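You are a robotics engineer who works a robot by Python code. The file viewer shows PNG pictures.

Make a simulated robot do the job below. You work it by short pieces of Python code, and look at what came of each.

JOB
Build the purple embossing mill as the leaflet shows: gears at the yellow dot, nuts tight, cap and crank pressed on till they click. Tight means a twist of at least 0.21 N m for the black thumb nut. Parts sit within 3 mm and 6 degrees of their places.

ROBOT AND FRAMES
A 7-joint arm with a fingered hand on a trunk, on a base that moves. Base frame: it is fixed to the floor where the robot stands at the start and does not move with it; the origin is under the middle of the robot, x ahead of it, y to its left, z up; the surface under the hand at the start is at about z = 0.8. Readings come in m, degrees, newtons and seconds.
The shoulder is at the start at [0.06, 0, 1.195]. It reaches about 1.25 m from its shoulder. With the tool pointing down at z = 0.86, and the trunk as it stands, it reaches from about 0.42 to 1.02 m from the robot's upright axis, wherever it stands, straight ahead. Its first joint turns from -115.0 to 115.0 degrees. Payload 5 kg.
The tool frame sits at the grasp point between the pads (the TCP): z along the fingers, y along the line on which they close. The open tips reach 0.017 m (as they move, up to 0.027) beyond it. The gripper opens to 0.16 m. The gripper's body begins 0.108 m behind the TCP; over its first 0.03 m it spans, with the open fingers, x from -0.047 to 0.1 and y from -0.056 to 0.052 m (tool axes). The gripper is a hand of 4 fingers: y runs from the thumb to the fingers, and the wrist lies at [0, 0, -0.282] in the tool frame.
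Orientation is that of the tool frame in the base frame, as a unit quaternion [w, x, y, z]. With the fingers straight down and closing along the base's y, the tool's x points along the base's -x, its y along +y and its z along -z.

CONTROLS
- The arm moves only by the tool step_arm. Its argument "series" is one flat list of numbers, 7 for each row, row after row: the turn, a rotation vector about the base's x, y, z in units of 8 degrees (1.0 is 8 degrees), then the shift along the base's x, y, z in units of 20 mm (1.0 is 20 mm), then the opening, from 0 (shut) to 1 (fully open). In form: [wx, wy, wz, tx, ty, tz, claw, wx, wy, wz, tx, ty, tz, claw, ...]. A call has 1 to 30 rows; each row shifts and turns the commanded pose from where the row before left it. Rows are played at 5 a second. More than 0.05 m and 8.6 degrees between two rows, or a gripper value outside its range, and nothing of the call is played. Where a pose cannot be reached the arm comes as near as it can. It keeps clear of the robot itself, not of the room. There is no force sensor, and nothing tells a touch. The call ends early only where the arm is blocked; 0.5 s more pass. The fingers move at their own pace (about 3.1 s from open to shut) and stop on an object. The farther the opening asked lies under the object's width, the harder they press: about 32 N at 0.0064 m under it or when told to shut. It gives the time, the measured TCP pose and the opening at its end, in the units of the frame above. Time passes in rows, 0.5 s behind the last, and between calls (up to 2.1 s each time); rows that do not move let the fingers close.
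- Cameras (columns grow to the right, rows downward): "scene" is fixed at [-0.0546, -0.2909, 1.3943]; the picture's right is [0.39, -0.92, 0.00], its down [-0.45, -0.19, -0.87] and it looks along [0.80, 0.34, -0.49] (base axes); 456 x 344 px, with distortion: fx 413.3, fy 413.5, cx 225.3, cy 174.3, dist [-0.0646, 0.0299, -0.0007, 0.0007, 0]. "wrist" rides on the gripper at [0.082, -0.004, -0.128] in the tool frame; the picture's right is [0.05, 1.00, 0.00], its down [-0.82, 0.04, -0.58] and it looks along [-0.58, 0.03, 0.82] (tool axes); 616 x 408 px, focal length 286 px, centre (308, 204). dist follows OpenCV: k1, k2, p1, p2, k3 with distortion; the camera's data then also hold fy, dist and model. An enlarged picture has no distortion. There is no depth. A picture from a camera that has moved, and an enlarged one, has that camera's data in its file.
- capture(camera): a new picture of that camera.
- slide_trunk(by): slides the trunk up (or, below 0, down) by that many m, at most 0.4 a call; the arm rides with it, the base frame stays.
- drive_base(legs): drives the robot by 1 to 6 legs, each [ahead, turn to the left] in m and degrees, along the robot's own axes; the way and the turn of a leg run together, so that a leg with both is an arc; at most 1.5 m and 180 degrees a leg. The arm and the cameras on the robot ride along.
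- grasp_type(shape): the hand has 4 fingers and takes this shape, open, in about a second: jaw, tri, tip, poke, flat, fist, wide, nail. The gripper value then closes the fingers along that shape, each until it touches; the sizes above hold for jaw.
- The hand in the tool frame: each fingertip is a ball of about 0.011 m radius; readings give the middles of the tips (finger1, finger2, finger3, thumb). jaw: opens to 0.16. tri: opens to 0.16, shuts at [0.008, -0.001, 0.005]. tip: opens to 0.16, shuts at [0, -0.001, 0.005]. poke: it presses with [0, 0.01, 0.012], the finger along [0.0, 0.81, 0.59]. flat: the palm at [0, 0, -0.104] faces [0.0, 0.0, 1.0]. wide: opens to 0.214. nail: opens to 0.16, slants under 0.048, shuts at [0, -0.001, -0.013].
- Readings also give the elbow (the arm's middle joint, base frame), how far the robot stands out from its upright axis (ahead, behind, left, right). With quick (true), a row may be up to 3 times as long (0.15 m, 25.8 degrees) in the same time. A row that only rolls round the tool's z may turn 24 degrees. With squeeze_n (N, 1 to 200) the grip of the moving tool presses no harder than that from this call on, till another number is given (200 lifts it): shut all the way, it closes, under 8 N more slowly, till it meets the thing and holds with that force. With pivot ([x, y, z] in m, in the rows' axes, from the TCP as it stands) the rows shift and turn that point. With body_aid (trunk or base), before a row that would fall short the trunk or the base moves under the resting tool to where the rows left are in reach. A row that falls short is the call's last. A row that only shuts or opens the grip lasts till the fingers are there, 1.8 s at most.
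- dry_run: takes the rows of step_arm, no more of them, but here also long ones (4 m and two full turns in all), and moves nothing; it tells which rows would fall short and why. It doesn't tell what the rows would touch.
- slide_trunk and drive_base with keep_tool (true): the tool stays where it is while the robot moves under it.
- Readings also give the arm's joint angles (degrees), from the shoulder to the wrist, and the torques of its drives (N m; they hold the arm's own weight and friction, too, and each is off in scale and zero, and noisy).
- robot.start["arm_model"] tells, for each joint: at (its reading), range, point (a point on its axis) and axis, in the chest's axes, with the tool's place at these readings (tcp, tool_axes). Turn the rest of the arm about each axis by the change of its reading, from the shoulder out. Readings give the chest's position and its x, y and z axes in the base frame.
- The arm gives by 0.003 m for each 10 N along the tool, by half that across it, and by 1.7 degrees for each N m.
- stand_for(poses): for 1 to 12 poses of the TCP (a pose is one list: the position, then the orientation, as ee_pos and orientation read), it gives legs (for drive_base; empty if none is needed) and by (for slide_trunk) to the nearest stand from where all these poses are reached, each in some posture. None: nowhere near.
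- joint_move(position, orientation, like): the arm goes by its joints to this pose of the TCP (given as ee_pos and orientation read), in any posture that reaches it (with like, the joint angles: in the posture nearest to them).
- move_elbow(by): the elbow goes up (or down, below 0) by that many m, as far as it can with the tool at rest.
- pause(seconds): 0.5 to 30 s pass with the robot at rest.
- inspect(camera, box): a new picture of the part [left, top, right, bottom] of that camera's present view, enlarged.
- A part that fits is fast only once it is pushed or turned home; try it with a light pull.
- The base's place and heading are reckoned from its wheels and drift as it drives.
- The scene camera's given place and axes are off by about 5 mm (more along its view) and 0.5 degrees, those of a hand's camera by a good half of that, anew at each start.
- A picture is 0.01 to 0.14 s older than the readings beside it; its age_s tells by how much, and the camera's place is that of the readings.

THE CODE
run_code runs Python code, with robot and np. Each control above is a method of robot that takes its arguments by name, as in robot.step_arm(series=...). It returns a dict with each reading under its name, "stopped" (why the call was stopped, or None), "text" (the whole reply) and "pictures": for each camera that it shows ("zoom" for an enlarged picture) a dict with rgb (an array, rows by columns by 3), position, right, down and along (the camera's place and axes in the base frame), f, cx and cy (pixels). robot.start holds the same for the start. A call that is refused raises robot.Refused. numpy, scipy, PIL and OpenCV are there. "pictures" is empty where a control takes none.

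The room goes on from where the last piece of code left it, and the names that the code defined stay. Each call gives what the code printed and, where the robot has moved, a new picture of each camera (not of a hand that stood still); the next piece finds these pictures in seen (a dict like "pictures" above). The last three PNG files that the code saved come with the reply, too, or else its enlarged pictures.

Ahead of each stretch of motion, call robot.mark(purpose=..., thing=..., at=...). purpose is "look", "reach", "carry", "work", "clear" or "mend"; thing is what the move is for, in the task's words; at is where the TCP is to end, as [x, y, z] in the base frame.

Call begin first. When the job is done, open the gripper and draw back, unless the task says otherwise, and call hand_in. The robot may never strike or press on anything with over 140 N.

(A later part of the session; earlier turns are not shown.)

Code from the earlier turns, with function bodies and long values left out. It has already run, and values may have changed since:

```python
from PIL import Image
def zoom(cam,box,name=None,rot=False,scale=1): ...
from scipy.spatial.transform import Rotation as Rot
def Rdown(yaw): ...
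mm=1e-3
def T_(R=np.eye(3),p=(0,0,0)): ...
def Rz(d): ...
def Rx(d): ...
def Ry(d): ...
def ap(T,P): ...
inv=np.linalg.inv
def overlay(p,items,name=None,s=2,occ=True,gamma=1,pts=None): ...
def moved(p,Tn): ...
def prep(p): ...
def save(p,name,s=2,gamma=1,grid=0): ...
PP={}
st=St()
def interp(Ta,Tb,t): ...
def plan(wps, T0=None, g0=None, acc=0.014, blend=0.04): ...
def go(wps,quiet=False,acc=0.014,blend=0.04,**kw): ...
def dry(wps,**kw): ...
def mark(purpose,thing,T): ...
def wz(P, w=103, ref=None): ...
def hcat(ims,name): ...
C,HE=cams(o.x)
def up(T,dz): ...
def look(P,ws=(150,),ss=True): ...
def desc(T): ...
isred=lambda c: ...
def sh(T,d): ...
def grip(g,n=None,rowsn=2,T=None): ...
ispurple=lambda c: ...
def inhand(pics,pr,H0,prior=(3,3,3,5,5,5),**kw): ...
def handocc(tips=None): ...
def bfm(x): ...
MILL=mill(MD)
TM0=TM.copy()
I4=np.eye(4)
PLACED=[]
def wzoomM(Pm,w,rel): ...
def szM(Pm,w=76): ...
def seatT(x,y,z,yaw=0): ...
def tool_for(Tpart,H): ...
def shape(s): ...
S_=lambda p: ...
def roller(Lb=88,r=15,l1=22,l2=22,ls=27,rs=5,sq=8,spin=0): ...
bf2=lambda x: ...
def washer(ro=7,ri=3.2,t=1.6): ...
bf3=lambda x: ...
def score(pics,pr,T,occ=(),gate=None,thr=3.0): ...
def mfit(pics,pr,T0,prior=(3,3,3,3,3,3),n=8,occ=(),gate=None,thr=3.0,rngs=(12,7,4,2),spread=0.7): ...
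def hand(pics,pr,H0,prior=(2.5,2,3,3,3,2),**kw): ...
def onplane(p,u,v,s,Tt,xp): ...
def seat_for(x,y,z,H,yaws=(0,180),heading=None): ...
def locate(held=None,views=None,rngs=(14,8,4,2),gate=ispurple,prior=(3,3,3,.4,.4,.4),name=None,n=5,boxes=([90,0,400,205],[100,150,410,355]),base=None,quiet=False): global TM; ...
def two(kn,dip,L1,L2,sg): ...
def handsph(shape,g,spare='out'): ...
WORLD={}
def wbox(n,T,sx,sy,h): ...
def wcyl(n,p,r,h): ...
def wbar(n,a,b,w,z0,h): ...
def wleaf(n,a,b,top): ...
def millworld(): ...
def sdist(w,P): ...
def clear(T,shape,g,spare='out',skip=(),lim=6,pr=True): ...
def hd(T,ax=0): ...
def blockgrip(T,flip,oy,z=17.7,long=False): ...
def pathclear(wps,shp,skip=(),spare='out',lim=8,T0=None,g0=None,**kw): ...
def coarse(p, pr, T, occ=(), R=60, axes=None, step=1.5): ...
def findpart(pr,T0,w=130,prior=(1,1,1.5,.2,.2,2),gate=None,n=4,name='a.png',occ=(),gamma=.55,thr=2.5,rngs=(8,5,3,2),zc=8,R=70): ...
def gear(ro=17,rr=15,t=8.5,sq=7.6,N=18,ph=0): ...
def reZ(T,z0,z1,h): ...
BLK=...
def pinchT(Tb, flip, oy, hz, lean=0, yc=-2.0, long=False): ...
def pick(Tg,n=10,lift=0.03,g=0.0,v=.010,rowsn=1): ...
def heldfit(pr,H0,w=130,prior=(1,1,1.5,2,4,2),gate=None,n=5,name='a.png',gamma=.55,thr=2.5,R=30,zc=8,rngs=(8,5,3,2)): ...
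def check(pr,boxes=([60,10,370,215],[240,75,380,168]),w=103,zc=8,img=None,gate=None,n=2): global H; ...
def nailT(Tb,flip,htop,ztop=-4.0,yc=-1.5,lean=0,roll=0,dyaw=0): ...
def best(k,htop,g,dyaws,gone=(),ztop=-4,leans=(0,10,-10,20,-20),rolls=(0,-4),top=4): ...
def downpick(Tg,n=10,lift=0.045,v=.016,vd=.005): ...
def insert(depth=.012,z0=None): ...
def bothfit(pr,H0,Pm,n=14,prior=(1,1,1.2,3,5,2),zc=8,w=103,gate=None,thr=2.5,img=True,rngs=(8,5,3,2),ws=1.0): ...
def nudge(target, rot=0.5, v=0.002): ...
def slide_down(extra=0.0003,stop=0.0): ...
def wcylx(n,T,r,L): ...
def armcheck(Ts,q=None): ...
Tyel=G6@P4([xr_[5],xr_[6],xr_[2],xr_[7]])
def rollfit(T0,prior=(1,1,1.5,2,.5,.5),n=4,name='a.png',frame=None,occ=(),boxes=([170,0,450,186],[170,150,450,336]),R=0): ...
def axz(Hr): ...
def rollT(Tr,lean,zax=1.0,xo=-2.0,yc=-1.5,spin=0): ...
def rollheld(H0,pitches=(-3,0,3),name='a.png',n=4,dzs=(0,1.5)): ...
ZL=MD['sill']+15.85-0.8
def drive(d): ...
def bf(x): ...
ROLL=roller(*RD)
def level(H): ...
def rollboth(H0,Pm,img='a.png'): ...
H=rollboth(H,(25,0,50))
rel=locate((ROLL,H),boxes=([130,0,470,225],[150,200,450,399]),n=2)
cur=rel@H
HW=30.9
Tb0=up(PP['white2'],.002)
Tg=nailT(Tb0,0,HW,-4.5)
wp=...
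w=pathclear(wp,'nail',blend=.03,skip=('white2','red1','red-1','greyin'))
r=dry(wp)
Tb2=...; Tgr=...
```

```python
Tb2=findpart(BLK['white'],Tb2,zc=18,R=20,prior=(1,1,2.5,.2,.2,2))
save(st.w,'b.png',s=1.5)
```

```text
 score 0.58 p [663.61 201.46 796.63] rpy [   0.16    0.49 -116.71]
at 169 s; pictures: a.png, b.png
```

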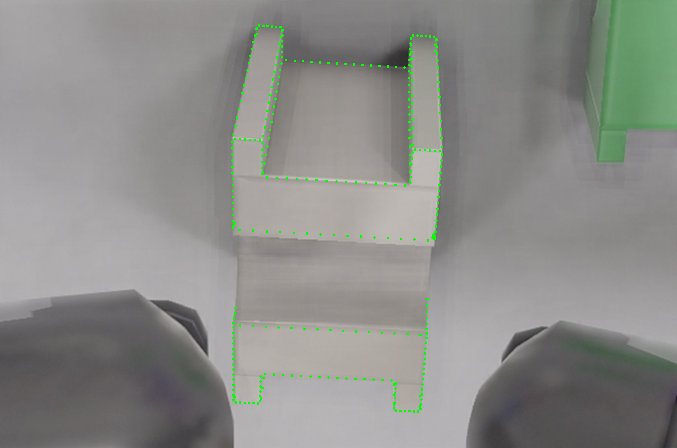

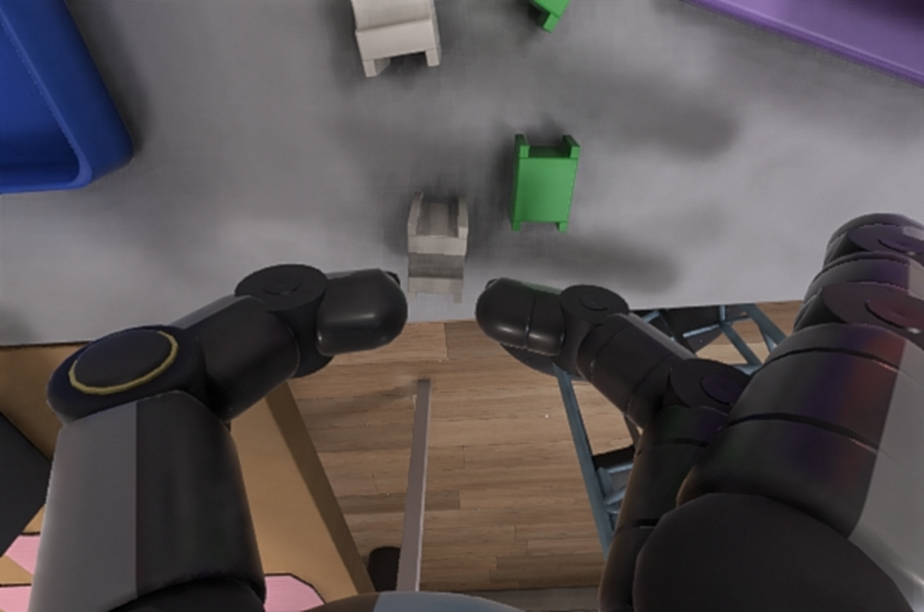

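```python
Tb=T_(Rz(hd(Tb2)),[Tb2[0,3],Tb2[1,3],0.7975]);Tg=nailT(Tb,0,HW,-4.5);print(desc(Tg))
WORLD['white2']=wbox(Tb,[-10.5,-16,0],[10.5,16,30.9]) if False else WORLD['white2']
clear(Tg,'nail',20,'out',skip=('white2',),lim=10)
mark('reach','white block',Tg)
downpick(Tg,10,lift=0.05)
PR=BLK['white'];H=heldfit(PR,inv(Tg)@Tb,zc=18)
WORLD.pop('white2');print(desc(H))
```

```text
p [662.94 200.12 823.9 ] rpy [180.     0.   -26.71]
   []
t 172.5 stop None pos [0.6614, 0.1995, 0.8763] err mm [-1.5 -0.6  2.4] deg [-0.2   0.16  0.36] grip 0.0113 
 q [-47.0, 32.7, -26.3, 141.2, 57.0, 16.5, 84.4] tq [1.31, -30.33, -5.5, -4.27, -0.05, -0.34, 0.11]
 tips [[0.0299, 0.0953, 0.0037], [0.0, 0.0159, -0.0106], [-0.0301, 0.0949, 0.0044], [0.0002, -0.02, -0.0142]]
 score 0.61 p [-1.67 -0.76 27.15] rpy [-179.83    0.96   89.45]
p [-1.67 -0.76 27.15] rpy [-179.83    0.96   89.45]
at 172 s; pictures: scene, wrist, a.png
```

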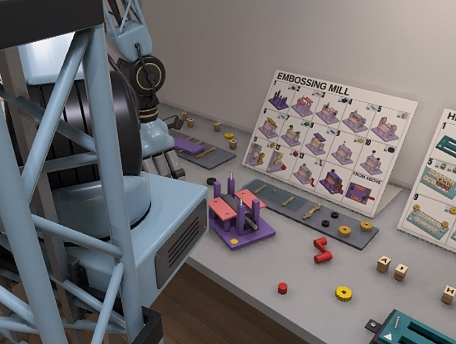

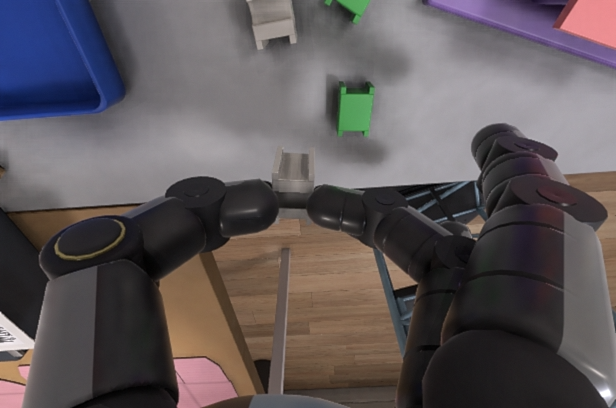

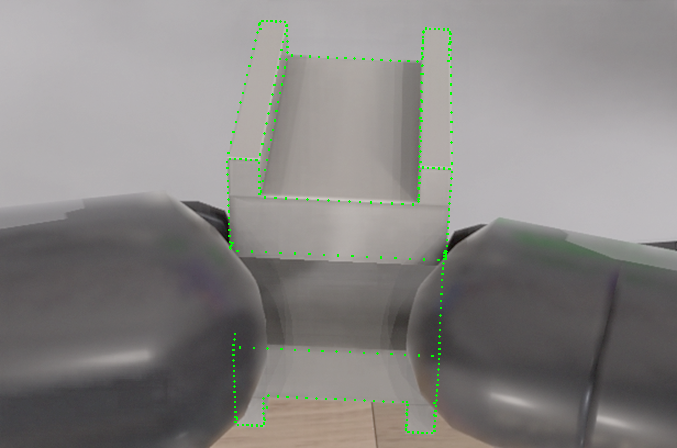

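```python
TM=sh(TM0,[0,0,.0006]);SEAT=seat_for(55.26,0,31.75,H,heading=-128)
Th=tool_for(up(SEAT,.060),H);print(desc(Th),hd(Th,1))
Ta=up(Th,.028);T1=up(st.T,Ta[2,3]-st.T[2,3]);T1=sh(T1,[0,-.03,0])
wps=[(T1,0,.035),(Ta,0,.04),(Th,0,.012)]
pathclear(wps,'nail',spare='both',blend=.02,g0=.011)
dry(wps)
mark('carry','white block',tool_for(SEAT,H))
go(wps,blend=.02)
H=heldfit(PR,H,zc=18,R=0,n=3);rel=locate((PR,H),boxes=([60,10,370,215],[240,75,380,168]),name='b.png');print('PART',desc(rel@H))
```

```text
p [669.26 -46.39 929.65] rpy [-179.04    0.18  -38.11] -128.1171530832324
path clearance []
12 rows: every row is in reach
fingertips at the last pose, as now bent (base frame): [[0.633, -0.141, 0.926], [0.658, -0.06, 0.942], [0.586, -0.103, 0.926], [0.68, -0.031, 0.945]]
t 175.3 stop None pos [0.6676, -0.0477, 0.9321] err mm [-1.7 -1.3  2.4] deg [-0.07  0.66 -0.05] grip 0.0113 
 q [-22.9, 26.9, -41.0, 142.9, 48.7, 24.1, 66.7] tq [0.85, -26.29, -6.65, -7.02, 0.08, -0.45, 0.21]
 score 0.72 p [-1.27 -0.71 27.27] rpy [-179.24    1.42   89.51]
 locate score 0.46 dev [-0.69  1.47 -0.88] [-0.67 -0.3  -0.34] sd [0.09 0.07 0.12]
PART p [57.11 -0.45 92.48] rpy [ 0.29 -1.12  0.29]
at 175 s; pictures: scene, wrist, a.png, b.png
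```

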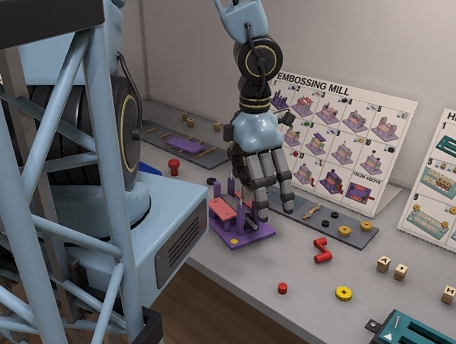

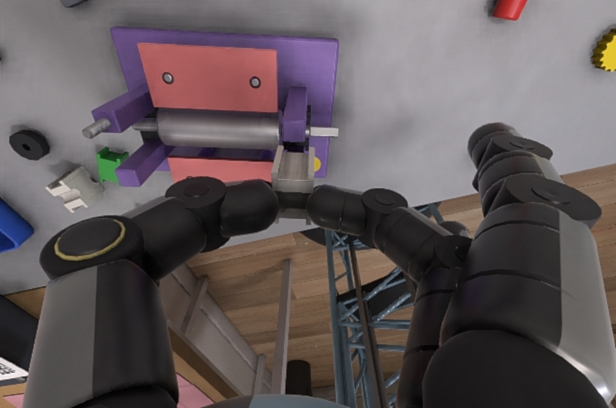

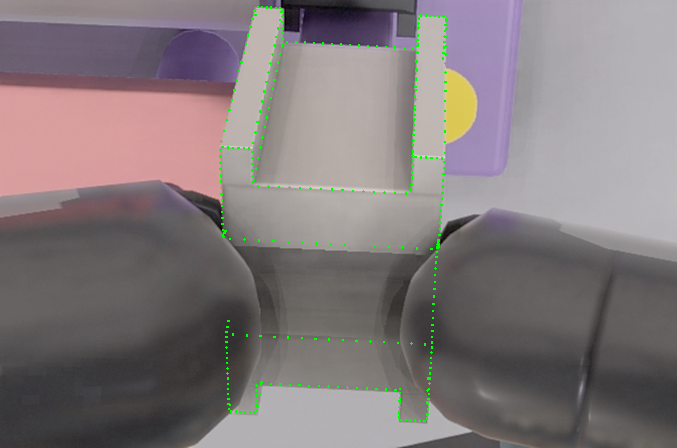

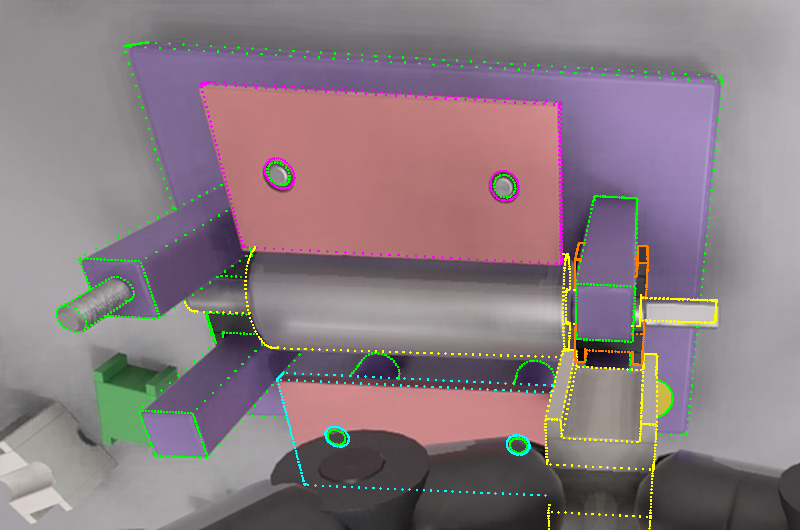

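```python
go([(nudge(up(SEAT,.050),rot=.6),0,.005)])
rel=locate((PR,H),boxes=([60,10,370,215],[240,75,380,168]),n=3)
H=bothfit(PR,H,(55,0,92),n=6,zc=16,w=130);print('PART',desc(rel@H))
```

```text
t 176.2 stop None pos [0.6683, -0.0461, 0.9213] err mm [-2.4 -0.7  2.4] deg [0.12 0.17 0.12] grip 0.0113 
 q [-19.1, 27.5, -37.2, 143.1, 52.6, 22.6, 62.5] tq [1.08, -27.85, -5.12, -5.97, 0.17, -0.21, 0.15]
 locate score 0.42 dev [0.74 0.38 0.4 ] [ 0.46  0.23 -0.2 ] sd [0.08 0.06 0.12]
 score 0.64 p [55.35  0.97 81.65] rpy [0.26 0.2  0.23]
PART p [55.35  0.97 81.65] rpy [0.26 0.2  0.23]
at 176 s; pictures: scene, wrist, a.png
```

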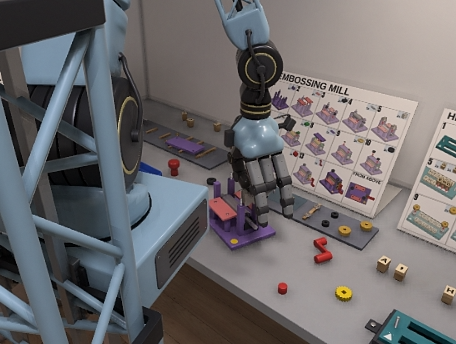

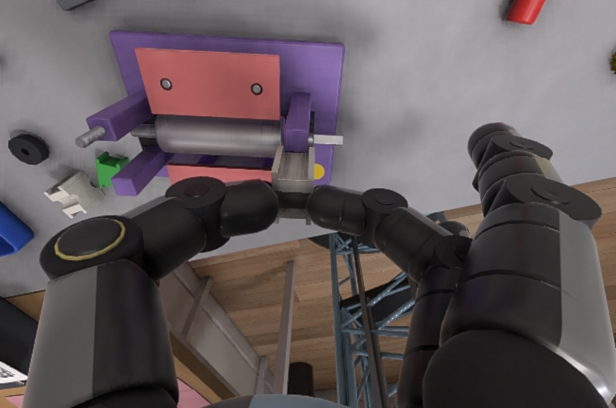

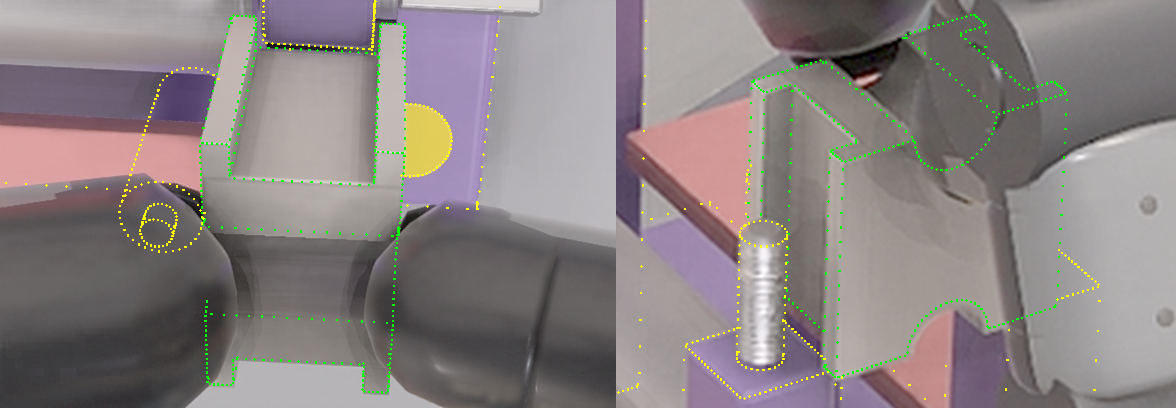

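```python
Tn=nudge(up(SEAT,.0492),rot=0)
go([(Tn,0,.002),(up(Tn,-.010),0,.003)],blend=.0005)
rel=locate((PR,H),boxes=([60,10,370,215],[240,75,380,168]),n=3)
H=bothfit(PR,H,(55,0,85),n=4,zc=16,w=130);print('PART',desc(rel@H),desc(H))
```

```text
t 177.3 stop None pos [0.6678, -0.0453, 0.9116] err mm [-2.2 -0.5  3.4] deg [0.12 0.17 0.12] grip 0.0117 
 q [-17.0, 28.5, -34.6, 143.2, 55.3, 21.3, 60.1] tq [1.84, -27.17, -4.89, -5.86, 0.11, -0.35, 0.18]
 locate score 0.43 dev [-0.79 -0.34 -0.47] [0.06 0.14 0.05] sd [0.07 0.05 0.12]
 score 0.63 p [55.55 -0.19 71.14] rpy [ 1.82 -1.37  0.22]
PART p [55.55 -0.19 71.14] rpy [ 1.82 -1.37  0.22] p [-0.6  -0.17 27.23] rpy [-177.92    2.86   89.55]
at 177 s; pictures: scene, wrist, a.png
```

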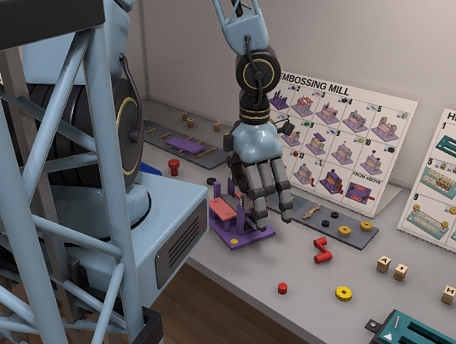

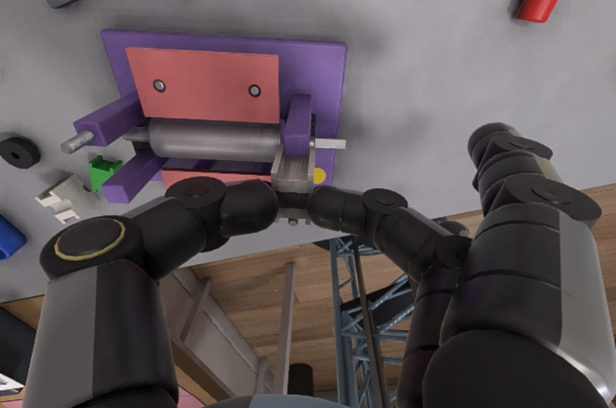

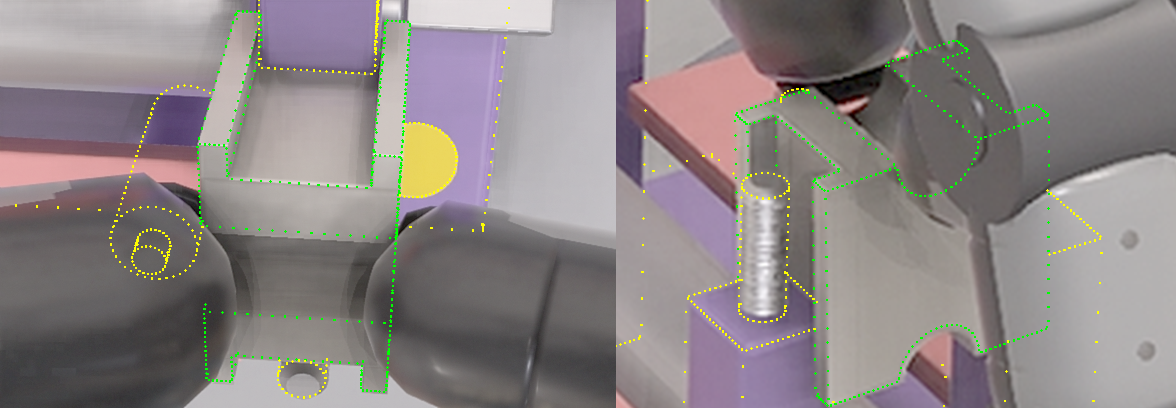

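```python
def slide_down2(zc,extra=0.0003,stop=0.0,k=.8,v=.008):
    cur=st.rel@H;dz=SEAT[2,3]+stop-extra-cur[2,3];p=np.array([0,0,zc*mm])
    Tn=sh(st.T,TM0[:3,:3]@np.r_[k*(ap(SEAT,p)-ap(cur,p))[:2],dz])
    go([(up(Tn,min(.006,-dz/2)),0,v),(Tn,0,.003)])
slide_down2(20)
rel=locate((PR,H),boxes=([60,10,370,215],[240,75,380,168]),n=3)
H=bothfit(PR,H,(55,0,50),n=4,zc=16,w=130);print('PART',desc(rel@H),desc(H))
```

```text
t 178.9 stop None pos [0.6687, -0.0468, 0.8711] err mm [-1.8 -1.5  2.6] deg [0.12 0.17 0.12] grip 0.0118 
 q [-8.3, 32.6, -24.9, 142.8, 65.5, 16.2, 50.0] tq [1.53, -30.33, -5.71, -4.79, 0.1, -0.72, 0.14]
 locate score 0.41 dev [ 0.84  0.14 -0.66] [ 0.2   0.08 -0.19] sd [0.13 0.05 0.24]
 score 0.70 p [55.32  0.59 32.14] rpy [ 0.26 -0.04  0.51]
PART p [55.32  0.59 32.14] rpy [ 0.26 -0.04  0.51] p [-1.42 -0.71 27.22] rpy [-179.56    1.73   89.44]
at 179 s; pictures: scene, wrist, a.png
```

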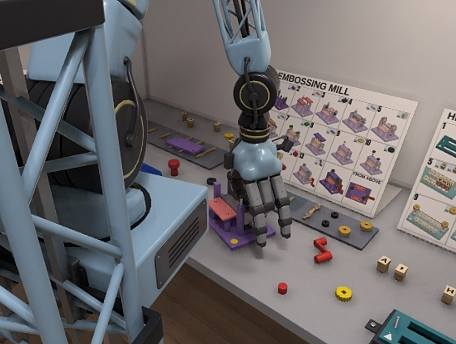

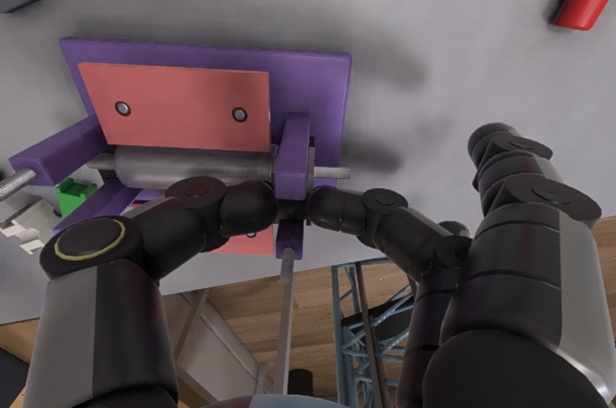

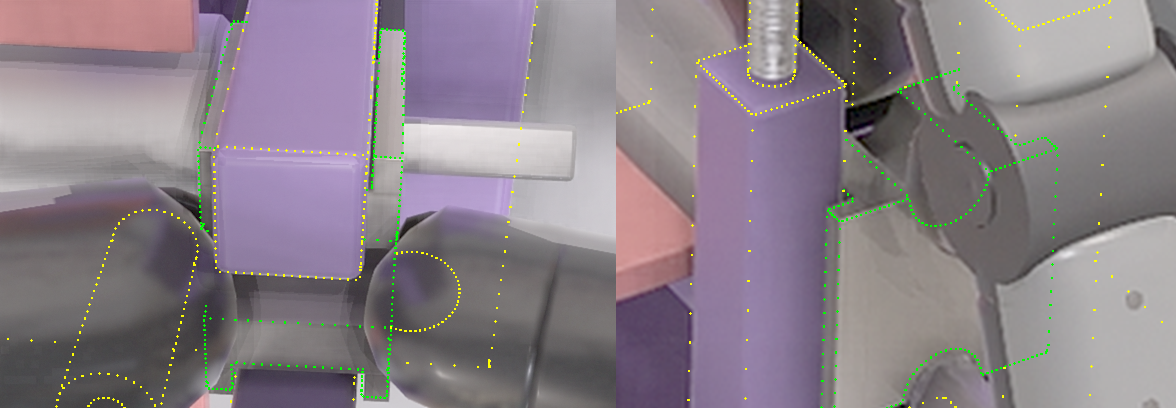

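```python
mark('clear','white block',up(st.T,.07))
grip(0.022,rowsn=1)
PLACED.append(('white2',PR,SEAT.copy()))
best('white1',HW,20,(0,),ztop=-4.5)
print(desc(PP['white1c']))
```

```text
t 180.4 stop None pos [0.6703, -0.0457, 0.8703] err mm [-0.2 -0.4  1.8] deg [0.12 0.17 0.12] grip 0.0219 
 q [-8.2, 32.8, -24.7, 142.7, 65.7, 16.1, 49.9] tq [1.83, -30.04, -4.41, -4.03, 0.03, -0.57, 0.18]
 tips [-0.0004, 0.0228, -0.0113] [-0.0002, -0.0246, -0.0138]
white1 (76, 0, 0, -4, [(9.9, 'green1', 'thumb')])
white1 (-104, 0, -10, 0, [(-7.7, 'greyinshaft', 'spare'), (-6.1, 'sill-1', 'spare')])
p [737.26 179.99 799.05] rpy [  -0.11    0.07 -104.37]
at 180 s; pictures: scene, wrist
```

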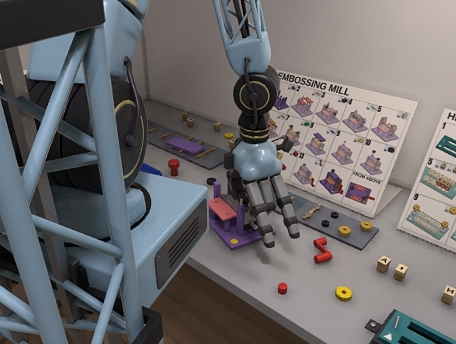

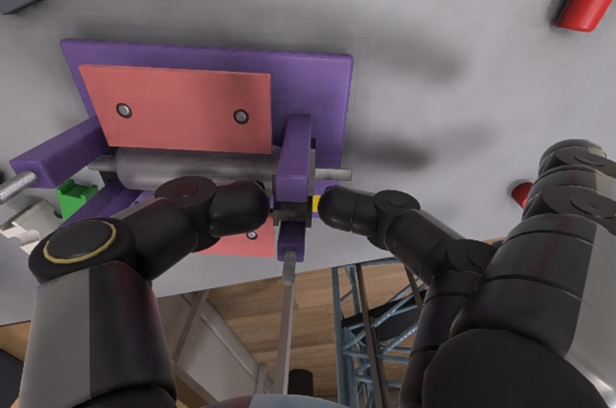

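```python
Tb=PP['white1'].copy();Tb[2,3]=.7975
Tg=nailT(Tb,1,HW,-4.5,roll=0);print(desc(Tg));clear(Tg,'nail',20,'out',skip=('white1',),lim=12)
Tg=nailT(Tb,1,HW,-4.5,roll=-2);clear(Tg,'nail',20,'out',skip=('white1',),lim=12)
Tg=nailT(Tb,1,HW,-4.5,roll=-4);clear(Tg,'nail',20,'out',skip=('white1',),lim=12)
T1=up(st.T,.066);Tm=T_(Rdown(-26),[.70,.06,.95]);T2=up(Tg,.10);Th=up(Tg,.014)
wps=[(T1,.022,.025),(Tm,.021,.046),(T2,.02,.046),(Th,.02,.025)]
pathclear(wps,'nail',spare='out',blend=.02);r=dry(wps)
```

```text
p [737.63 181.45 823.9 ] rpy [-180.      0.    165.63]
   [(3.9, 'tray3', 'spare'), (10.6, 'tray2', 'spare'), (12.0, 'green1', 'thumb')]
   [(8.2, 'tray3', 'spare'), (11.2, 'green1', 'thumb')]
   [(10.4, 'green1', 'thumb')]
path clearance [(6.6, ('col11', 'thumb')), (7.9, ('col11', 'finger'))]
33 rows: every row is in reach
fingertips at the last pose, as now bent (base frame): [[0.737, 0.306, 0.861], [0.742, 0.202, 0.852], [0.795, 0.29, 0.861], [0.73, 0.157, 0.852]]
at 180 s; pictures: scene, wrist
```

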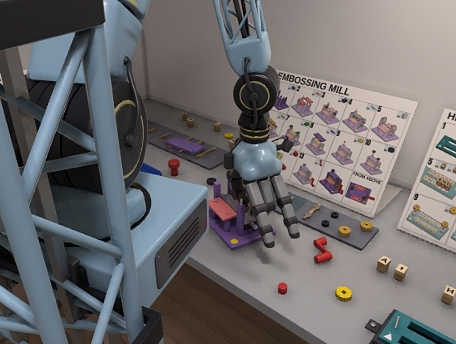

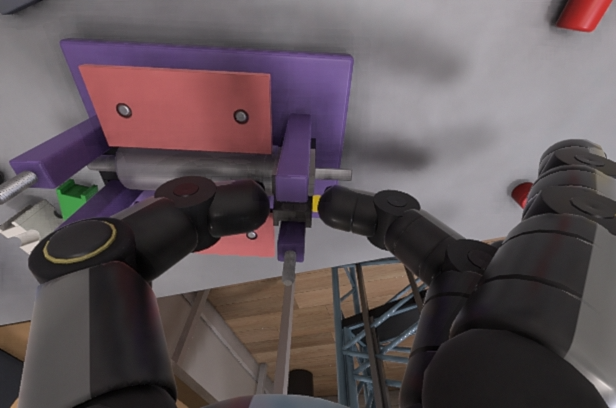

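```python
T2=up(T_(Rdown(60)@Rx(-3),Tg[:3,3]),.095)
wps=[(T1,.022,.035),(Tm,.021,.0485),(T2,.02,.0485),(Th,.02,.035)]
print(len(plan(wps,acc=.02,blend=.02)));pathclear(wps,'nail',spare='out',blend=.02,acc=.02)
mark('reach','white block',Tg)
go(wps,blend=.02,acc=.02)
Tb2=findpart(BLK['white'],Tb,zc=18,R=70,prior=(1,1,2,.2,.2,2))
```

```text
29
path clearance [(6.6, ('col11', 'thumb')), (6.9, ('col11', 'finger'))]
t 186.7 stop None pos [0.7371, 0.1809, 0.8398] err mm [-0.6 -0.8  1.8] deg [ 0.45 -0.48  0.1 ] grip 0.021 
 q [-7.5, 37.3, 8.4, 133.8, -10.9, 7.0, -51.3] tq [1.56, -35.22, 0.86, -5.52, 0.22, -0.55, 0.21]
 score 0.62 p [739.65 180.4  798.13] rpy [   0.19   -0.3  -104.2 ]
at 187 s; pictures: scene, wrist, a.png
```

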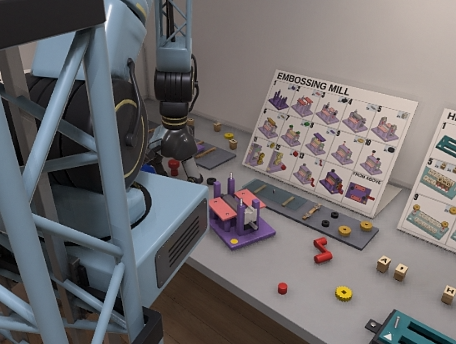

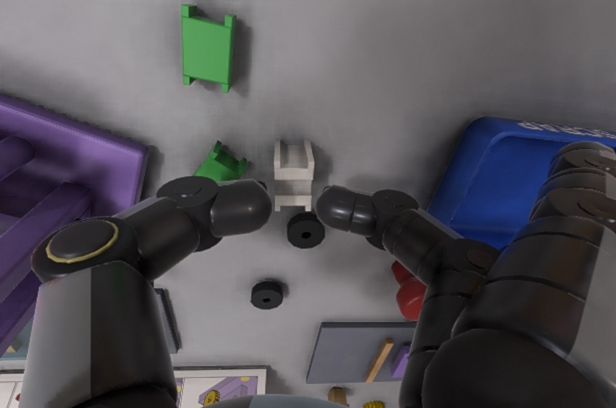

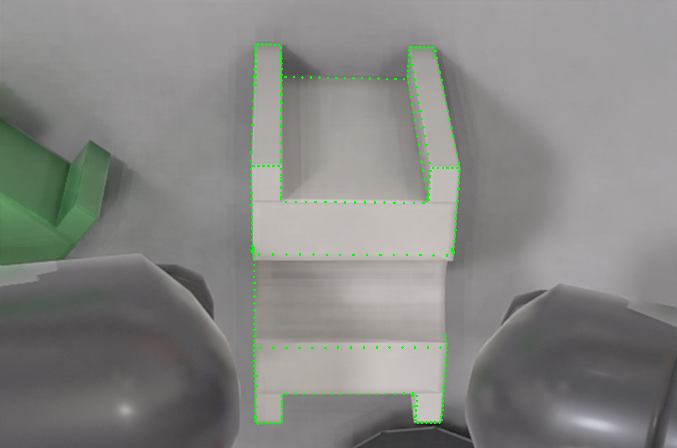

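```python
Tc=st.T@HE;Wn=[moved(wz(np.array(p)*mm,103,moved(st.w,Tc)),Tc) for p in ((795,181,803),(859,134,803))]
hcat([Image.fromarray((255*(p['rgb']/255.)**.5).astype(np.uint8)) for p in Wn],'b.png')
Tb=T_(Rz(hd(Tb2)),[Tb2[0,3],Tb2[1,3],0.798]);Tg=nailT(Tb,1,HW,-4.5,roll=-4);print(desc(Tg))
clear(Tg,'nail',20,'both',skip=('white1',),lim=10)
downpick(Tg,10,lift=0.055)
PR=BLK['white'];H=heldfit(PR,inv(Tg)@Tb,zc=18,prior=(1,1,1.5,3,4,2))
WORLD.pop('white1');print(desc(H))
```

```text
p [740.09 182.16 824.52] rpy [176.    0.  165.8]
   [(-3.1, 'tray2', 'spare'), (-0.1, 'tray3', 'spare')]
t 190.0 stop None pos [0.7392, 0.1819, 0.8809] err mm [-0.9 -0.3  1.4] deg [ 0.45 -0.48 -0.19] grip 0.0115 
 q [-5.8, 32.0, 10.4, 134.0, -8.3, 12.0, -53.4] tq [1.3, -33.77, 0.43, -6.81, -0.53, -0.42, 0.29]
 tips [[0.0306, 0.0965, 0.0044], [-0.0001, 0.0159, -0.0109], [-0.03, 0.0955, 0.0036], [0.0001, -0.0205, -0.0128]]
 score 0.61 p [-0.47 -1.62 27.45] rpy [179.8    0.25 -90.46]
p [-0.47 -1.62 27.45] rpy [179.8    0.25 -90.46]
at 190 s; pictures: scene, wrist, b.png, a.png
```

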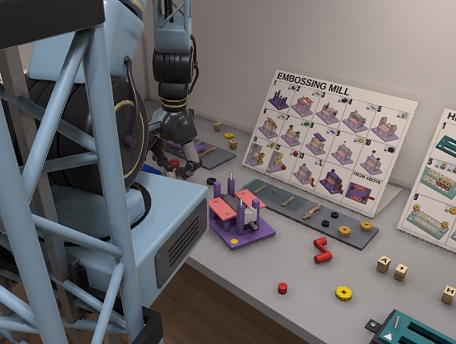

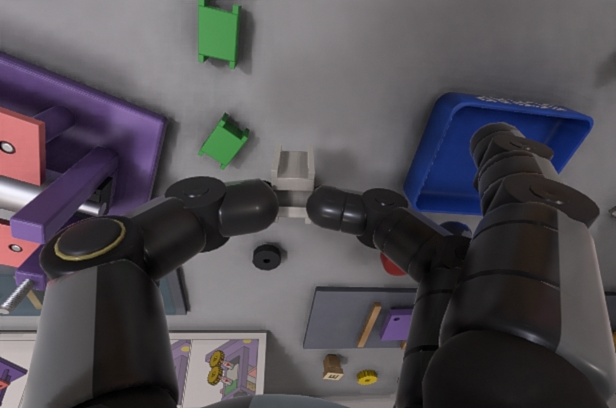

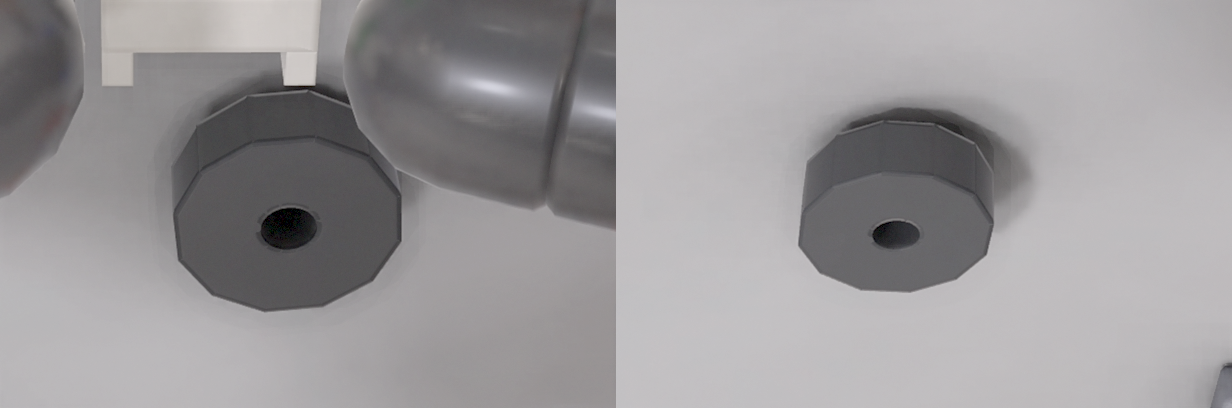

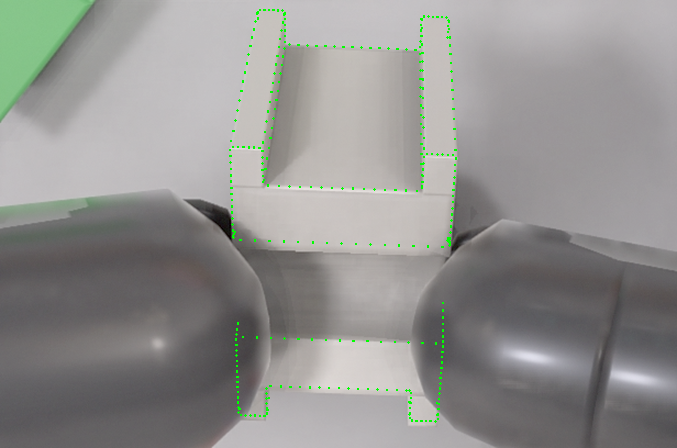

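```python
TM=sh(TM0,[0,0,.0006]);SEAT=seat_for(-55.26,0,31.75,H,heading=52)
Th=tool_for(up(SEAT,.060),H);print(desc(Th),hd(Th,1))
Ta=up(Th,.024);T1=interp(st.T,Ta,.35);T1[2,3]=Ta[2,3]
wps=[(T1,0,.035),(Ta,0,.035),(Th,0,.012)]
pathclear(wps,'nail',spare='both',blend=.02,g0=.011)
dry(wps)
mark('carry','white block',tool_for(SEAT,H))
go(wps,blend=.02)
H=heldfit(PR,H,zc=18,R=0,n=3);rel=locate((PR,H),boxes=([60,10,370,215],[240,75,380,168]),name='b.png');print('PART',desc(rel@H))
```

```text
p [736.5   44.78 929.98] rpy [179.75   0.19 141.98] 51.97808944098302
path clearance []
9 rows: every row is in reach
fingertips at the last pose, as now bent (base frame): [[0.771, 0.138, 0.928], [0.745, 0.057, 0.942], [0.818, 0.1, 0.928], [0.723, 0.028, 0.944]]
t 192.2 stop None pos [0.7345, 0.0433, 0.9323] err mm [-2.  -1.5  2.3] deg [ 0.2  -0.28  0.32] grip 0.0113 
 q [4.4, 24.3, 4.8, 136.2, -4.8, 19.1, -48.3] tq [0.95, -29.8, -1.45, -7.91, 0.01, -0.61, 0.11]
 score 0.70 p [-0.34 -1.66 27.24] rpy [179.7    0.31 -90.3 ]
 locate score 0.43 dev [ 1.28 -1.16 -0.01] [-0.27 -0.15 -0.41] sd [0.09 0.06 0.12]
PART p [-54.2   -1.34  91.96] rpy [0.04 0.22 0.25]
at 192 s; pictures: scene, wrist, a.png, b.png
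```

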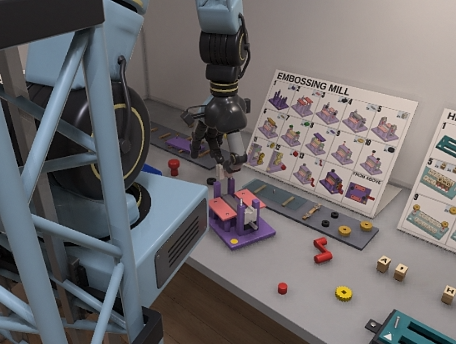

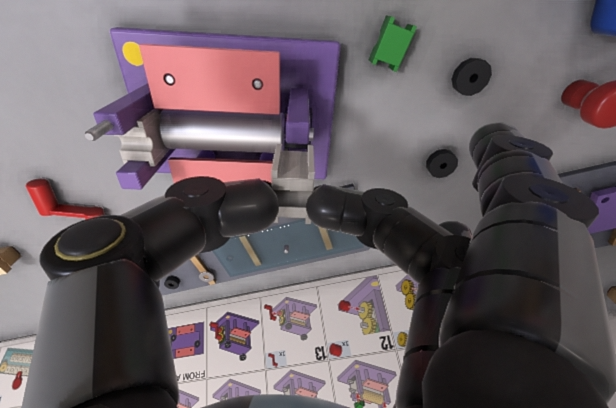

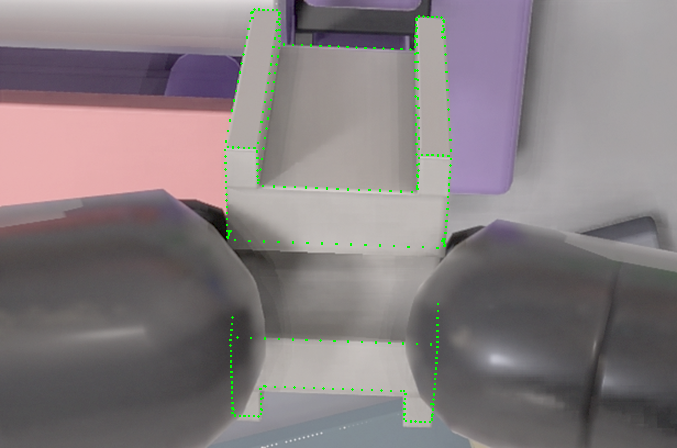

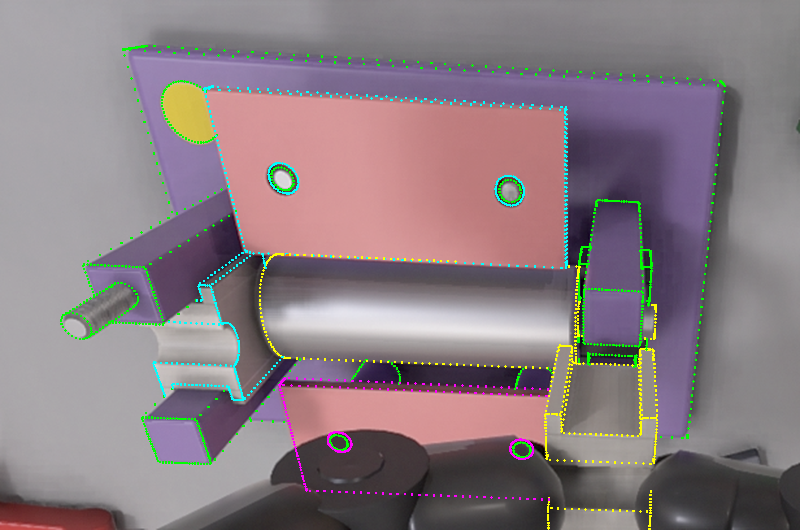

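```python
go([(nudge(up(SEAT,.050),rot=.5),0,.005)])
rel=locate((PR,H),boxes=([60,10,370,215],[240,75,380,168]),n=3)
H=bothfit(PR,H,(-55,0,92),n=6,zc=16,w=130);print('PART',desc(rel@H))
```

```text
t 193.0 stop None pos [0.7384, 0.0441, 0.9216] err mm [ 0.2 -0.7  1.8] deg [ 0.28 -0.36 -0.02] grip 0.0113 
 q [3.9, 25.7, 4.3, 135.9, -4.9, 18.0, -47.6] tq [1.57, -31.66, -1.2, -6.46, 0.18, -0.53, 0.13]
 locate score 0.40 dev [-0.25  0.43 -0.12] [-0.29  0.17  0.26] sd [0.09 0.07 0.12]
 score 0.64 p [-55.89  -0.34  83.03] rpy [ 0.16  0.49 -0.32]
PART p [-55.89  -0.34  83.03] rpy [ 0.16  0.49 -0.32]
at 193 s; pictures: scene, wrist, a.png
```

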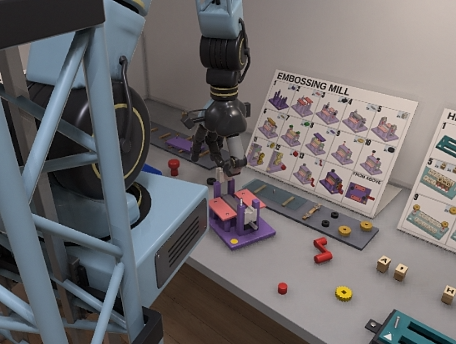

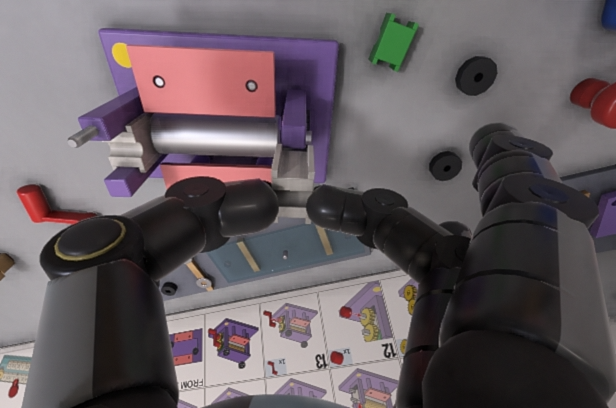

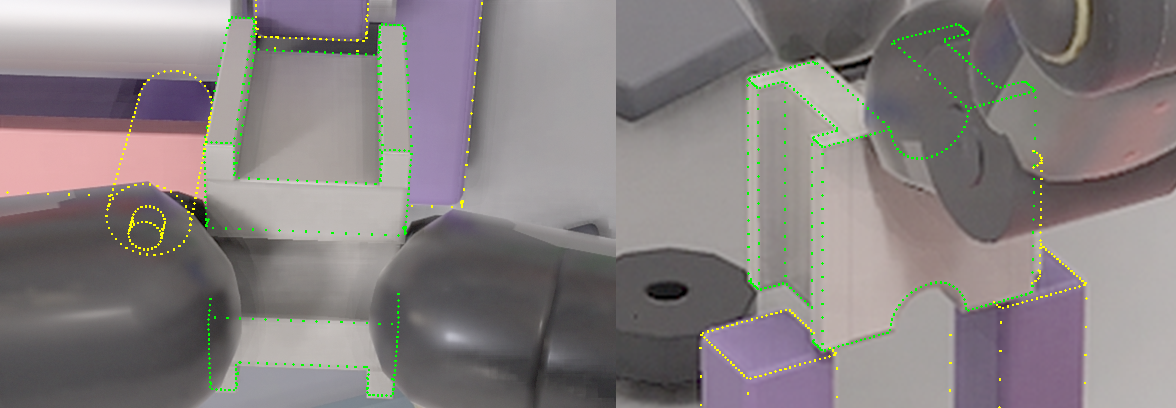

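```python
Tn=nudge(up(SEAT,.0495),rot=0)
go([(Tn,0,.002),(up(Tn,-.010),0,.003)],blend=.0005)
rel=locate((PR,H),boxes=([60,10,370,215],[240,75,380,168]),n=3)
H=bothfit(PR,H,(-55,0,85),n=4,zc=16,w=130);print('PART',desc(rel@H),desc(H))
```

```text
t 194.3 stop None pos [0.7358, 0.045, 0.9106] err mm [-2.3  0.9  2.6] deg [ 0.39 -0.4  -0.02] grip 0.0112 
 q [3.7, 27.2, 4.0, 135.9, -5.2, 16.4, -47.4] tq [0.6, -30.2, -1.55, -7.12, 0.11, -0.05, 0.23]
 locate score 0.42 dev [ 0.5  -0.1  -0.17] [-0.09 -0.03 -0.03] sd [0.07 0.05 0.1 ]
 score 0.60 p [-54.52  -0.48  71.59] rpy [ 0.33 -1.53 -0.84]
PART p [-54.52  -0.48  71.59] rpy [ 0.33 -1.53 -0.84] p [ 0.14 -2.36 25.9 ] rpy [-179.84    2.33  -89.57]
at 194 s; pictures: scene, wrist, a.png
```

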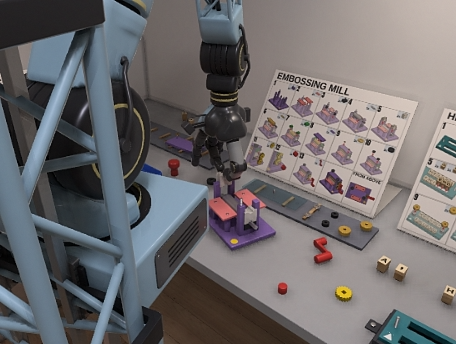

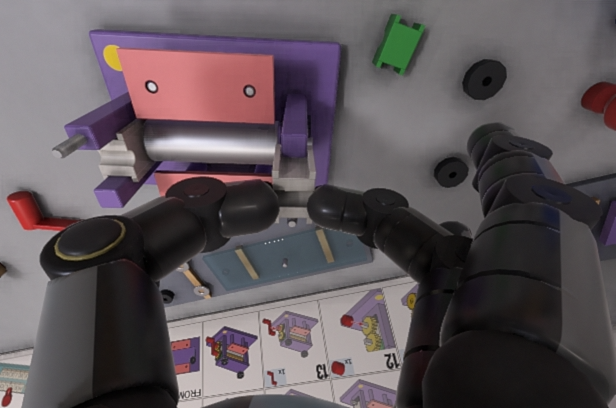

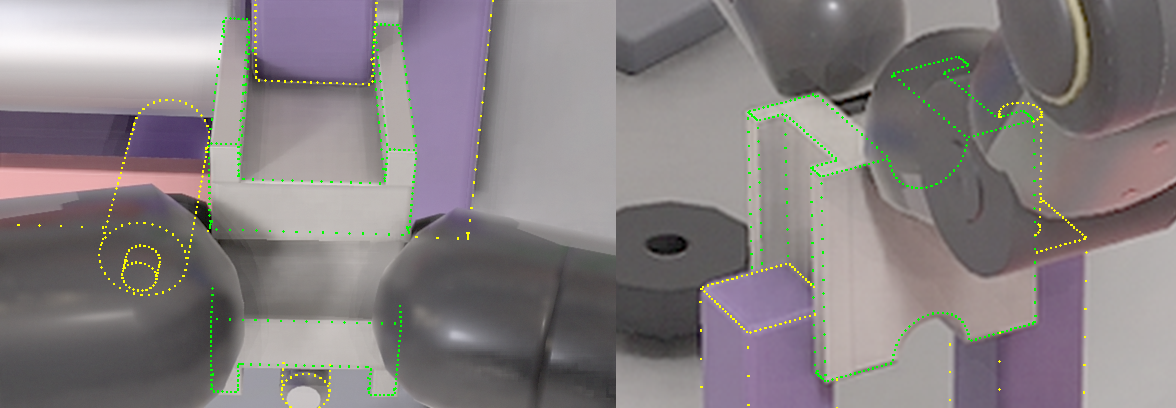

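```python
S_=SEAT.copy();SEAT=sh(SEAT,[-.0003,0,0]);slide_down2(6,k=1,extra=0);SEAT=S_
rel=locate((PR,H),boxes=([60,10,370,215],[240,75,380,168]),n=3)
H=bothfit(PR,H,(-55,0,50),n=4,zc=16,w=130);print('PART',desc(rel@H),desc(H))
```

```text
t 196.0 stop None pos [0.7377, 0.044, 0.8708] err mm [-1.3 -0.5  2.6] deg [ 0.39 -0.4  -0.02] grip 0.0119 
 q [2.8, 32.4, 3.0, 135.5, -6.0, 11.7, -46.7] tq [0.43, -32.58, -1.43, -6.23, 0.24, -1.12, 0.22]
 locate score 0.53 dev [-0.09 -0.83  0.38] [0.15 1.25 0.06] sd [0.1  0.04 0.22]
 score 0.75 p [-55.73  -0.4   31.57] rpy [-1.62 -0.06 -0.27]
PART p [-55.73  -0.4   31.57] rpy [-1.62 -0.06 -0.27] p [ 0.1  -1.58 25.71] rpy [179.45   0.71 -90.18]
at 196 s; pictures: scene, wrist, a.png
```

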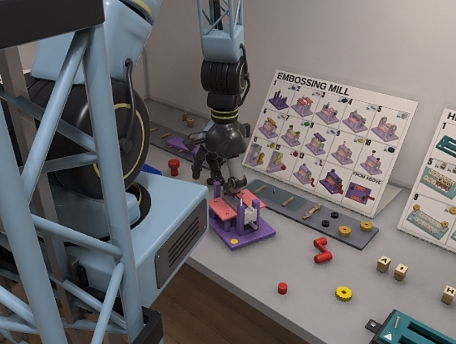

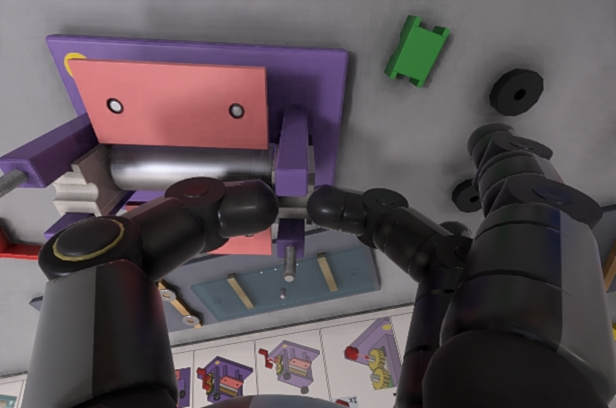

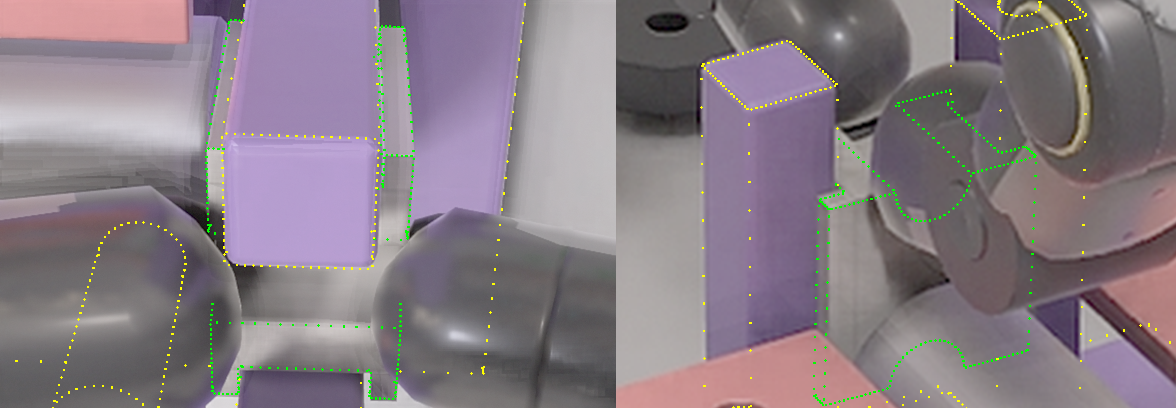

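```python
mark('clear','white block',up(st.T,.07))
grip(0.022,rowsn=1)
PLACED.append(('white1',PR,SEAT.copy()))
print(desc(Tyel))
Tg=rollT(Tyel,0,zax=.5,xo=1,yc=-1.2);print(desc(Tg))
def pq(T):
    q=Rot.from_matrix(T[:3,:3]).as_quat();return [float(a) for a in T[:3,3]]+[float(q[3]),float(q[0]),float(q[1]),float(q[2])]
print(robot.stand_for(poses=[pq(Tg),pq(up(Tg,.05))])['text'])
print({k:v for k,v in st.r.items() if k not in('pictures','text')})
for k in ('yellow','yellowshaft','wall','wallL','leaflet','printer','mailer','chest','stickA','stickB'): print(k,WORLD[k][0],desc(WORLD[k][1]) if np.ndim(WORLD[k][1])==2 else WORLD[k][1],WORLD[k][2:])
```

```text
t 197.5 stop None pos [0.7384, 0.0439, 0.8709] err mm [-0.6 -0.6  2.7] deg [ 0.39 -0.4  -0.02] grip 0.0214 
 q [2.6, 32.5, 2.9, 135.4, -6.0, 11.5, -46.6] tq [1.05, -33.18, -0.66, -6.19, 0.2, -0.43, 0.13]
 tips [0.0008, 0.0212, -0.0109] [0.0003, -0.0234, -0.0141]
p [1164.07  603.14  823.28] rpy [  -0.1    -0.   -108.86]
p [1164.88  601.8   823.78] rpy [180.     0.    71.14]
legs: [[0.225, 0.0]]
by: 0.0
{'stopped': None, 't': 197.5, 'ee_pos': [0.7384, 0.0439, 0.8709], 'orientation': [0.004, 0.327, 0.945, 0.005], 'grip_width': 0.0214, 'shape': 'nail', 'fingertips': [[0.0299, 0.1205, -0.0118], [0.0008, 0.0212, -0.0109], [-0.0296, 0.1205, -0.0115], [0.0003, -0.0234, -0.0141]], 'joint angles': [2.6, 32.5, 2.9, 135.4, -6.0, 11.5, -46.6], 'joint torques': [1.05, -33.18, -0.66, -6.19, 0.2, -0.43, 0.13], 'elbow': [0.5944, 0.0303, 1.5951], "joints allow a turn about the tool's z of": [290.0, -190.0], 'trunk travel left (down, up)': [-0.55, 0.44], 'robot x, y, heading': [0.2304, 0.0438, -0.2], 'stands out': [0.621, 0.31, 0.35, 0.35], 'chest position': [0.2327, 0.0469, 1.1965], 'chest axes': [[1.0, -0.009, -0.0001], [0.009, 1.0, -0.0001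], [0.0001, 0.0001, 1.0]]}
yellow c p [1178.29  644.78  823.28] rpy [-89.75  89.9  161.4 ] (array([0.015, 0.044]),)
yellowshaft b p [1161.03  593.91  813.78] rpy [   0.     0.  -108.4] (array([0.0765, 0.005 , 0.005 ]),)
wall b p [1300.  203.  700.] rpy [  0.    0.  -18.5] (array([0.05, 1.5 , 0.45]),)
wallL b p [1236.  802.  700.] rpy [  0.    0.  -18.5] (array([1.  , 0.05, 0.45]),)
leaflet b p [ 919.5 -110.2  799.5] rpy [ -31.36    0.   -108.41] (array([0.2137, 0.003 , 0.156 ]),)
printer b p [700.  520.  799.5] rpy [  0.   0. -40.] (array([0.0625, 0.0625, 0.0425]),)
mailer b p [736.5 627.  799.5] rpy [ 26.23   0.   136.6 ] (array([0.2154, 0.003 , 0.1497]),)
chest b p [230.  46. 900.] rpy [0. 0. 0.] (array([0.1825, 0.12  , 0.0925]),)
stickA b p [1004.8  220.4  804.5] rpy [  0.     0.   -18.52] (array([0.0447, 0.004 , 0.0032]),)
stickB b p [1084.5  475.5  804.5] rpy [  0.    0.  -20.1] (array([0.0218, 0.004 , 0.0032]),)
at 197 s; pictures: scene, wrist
```

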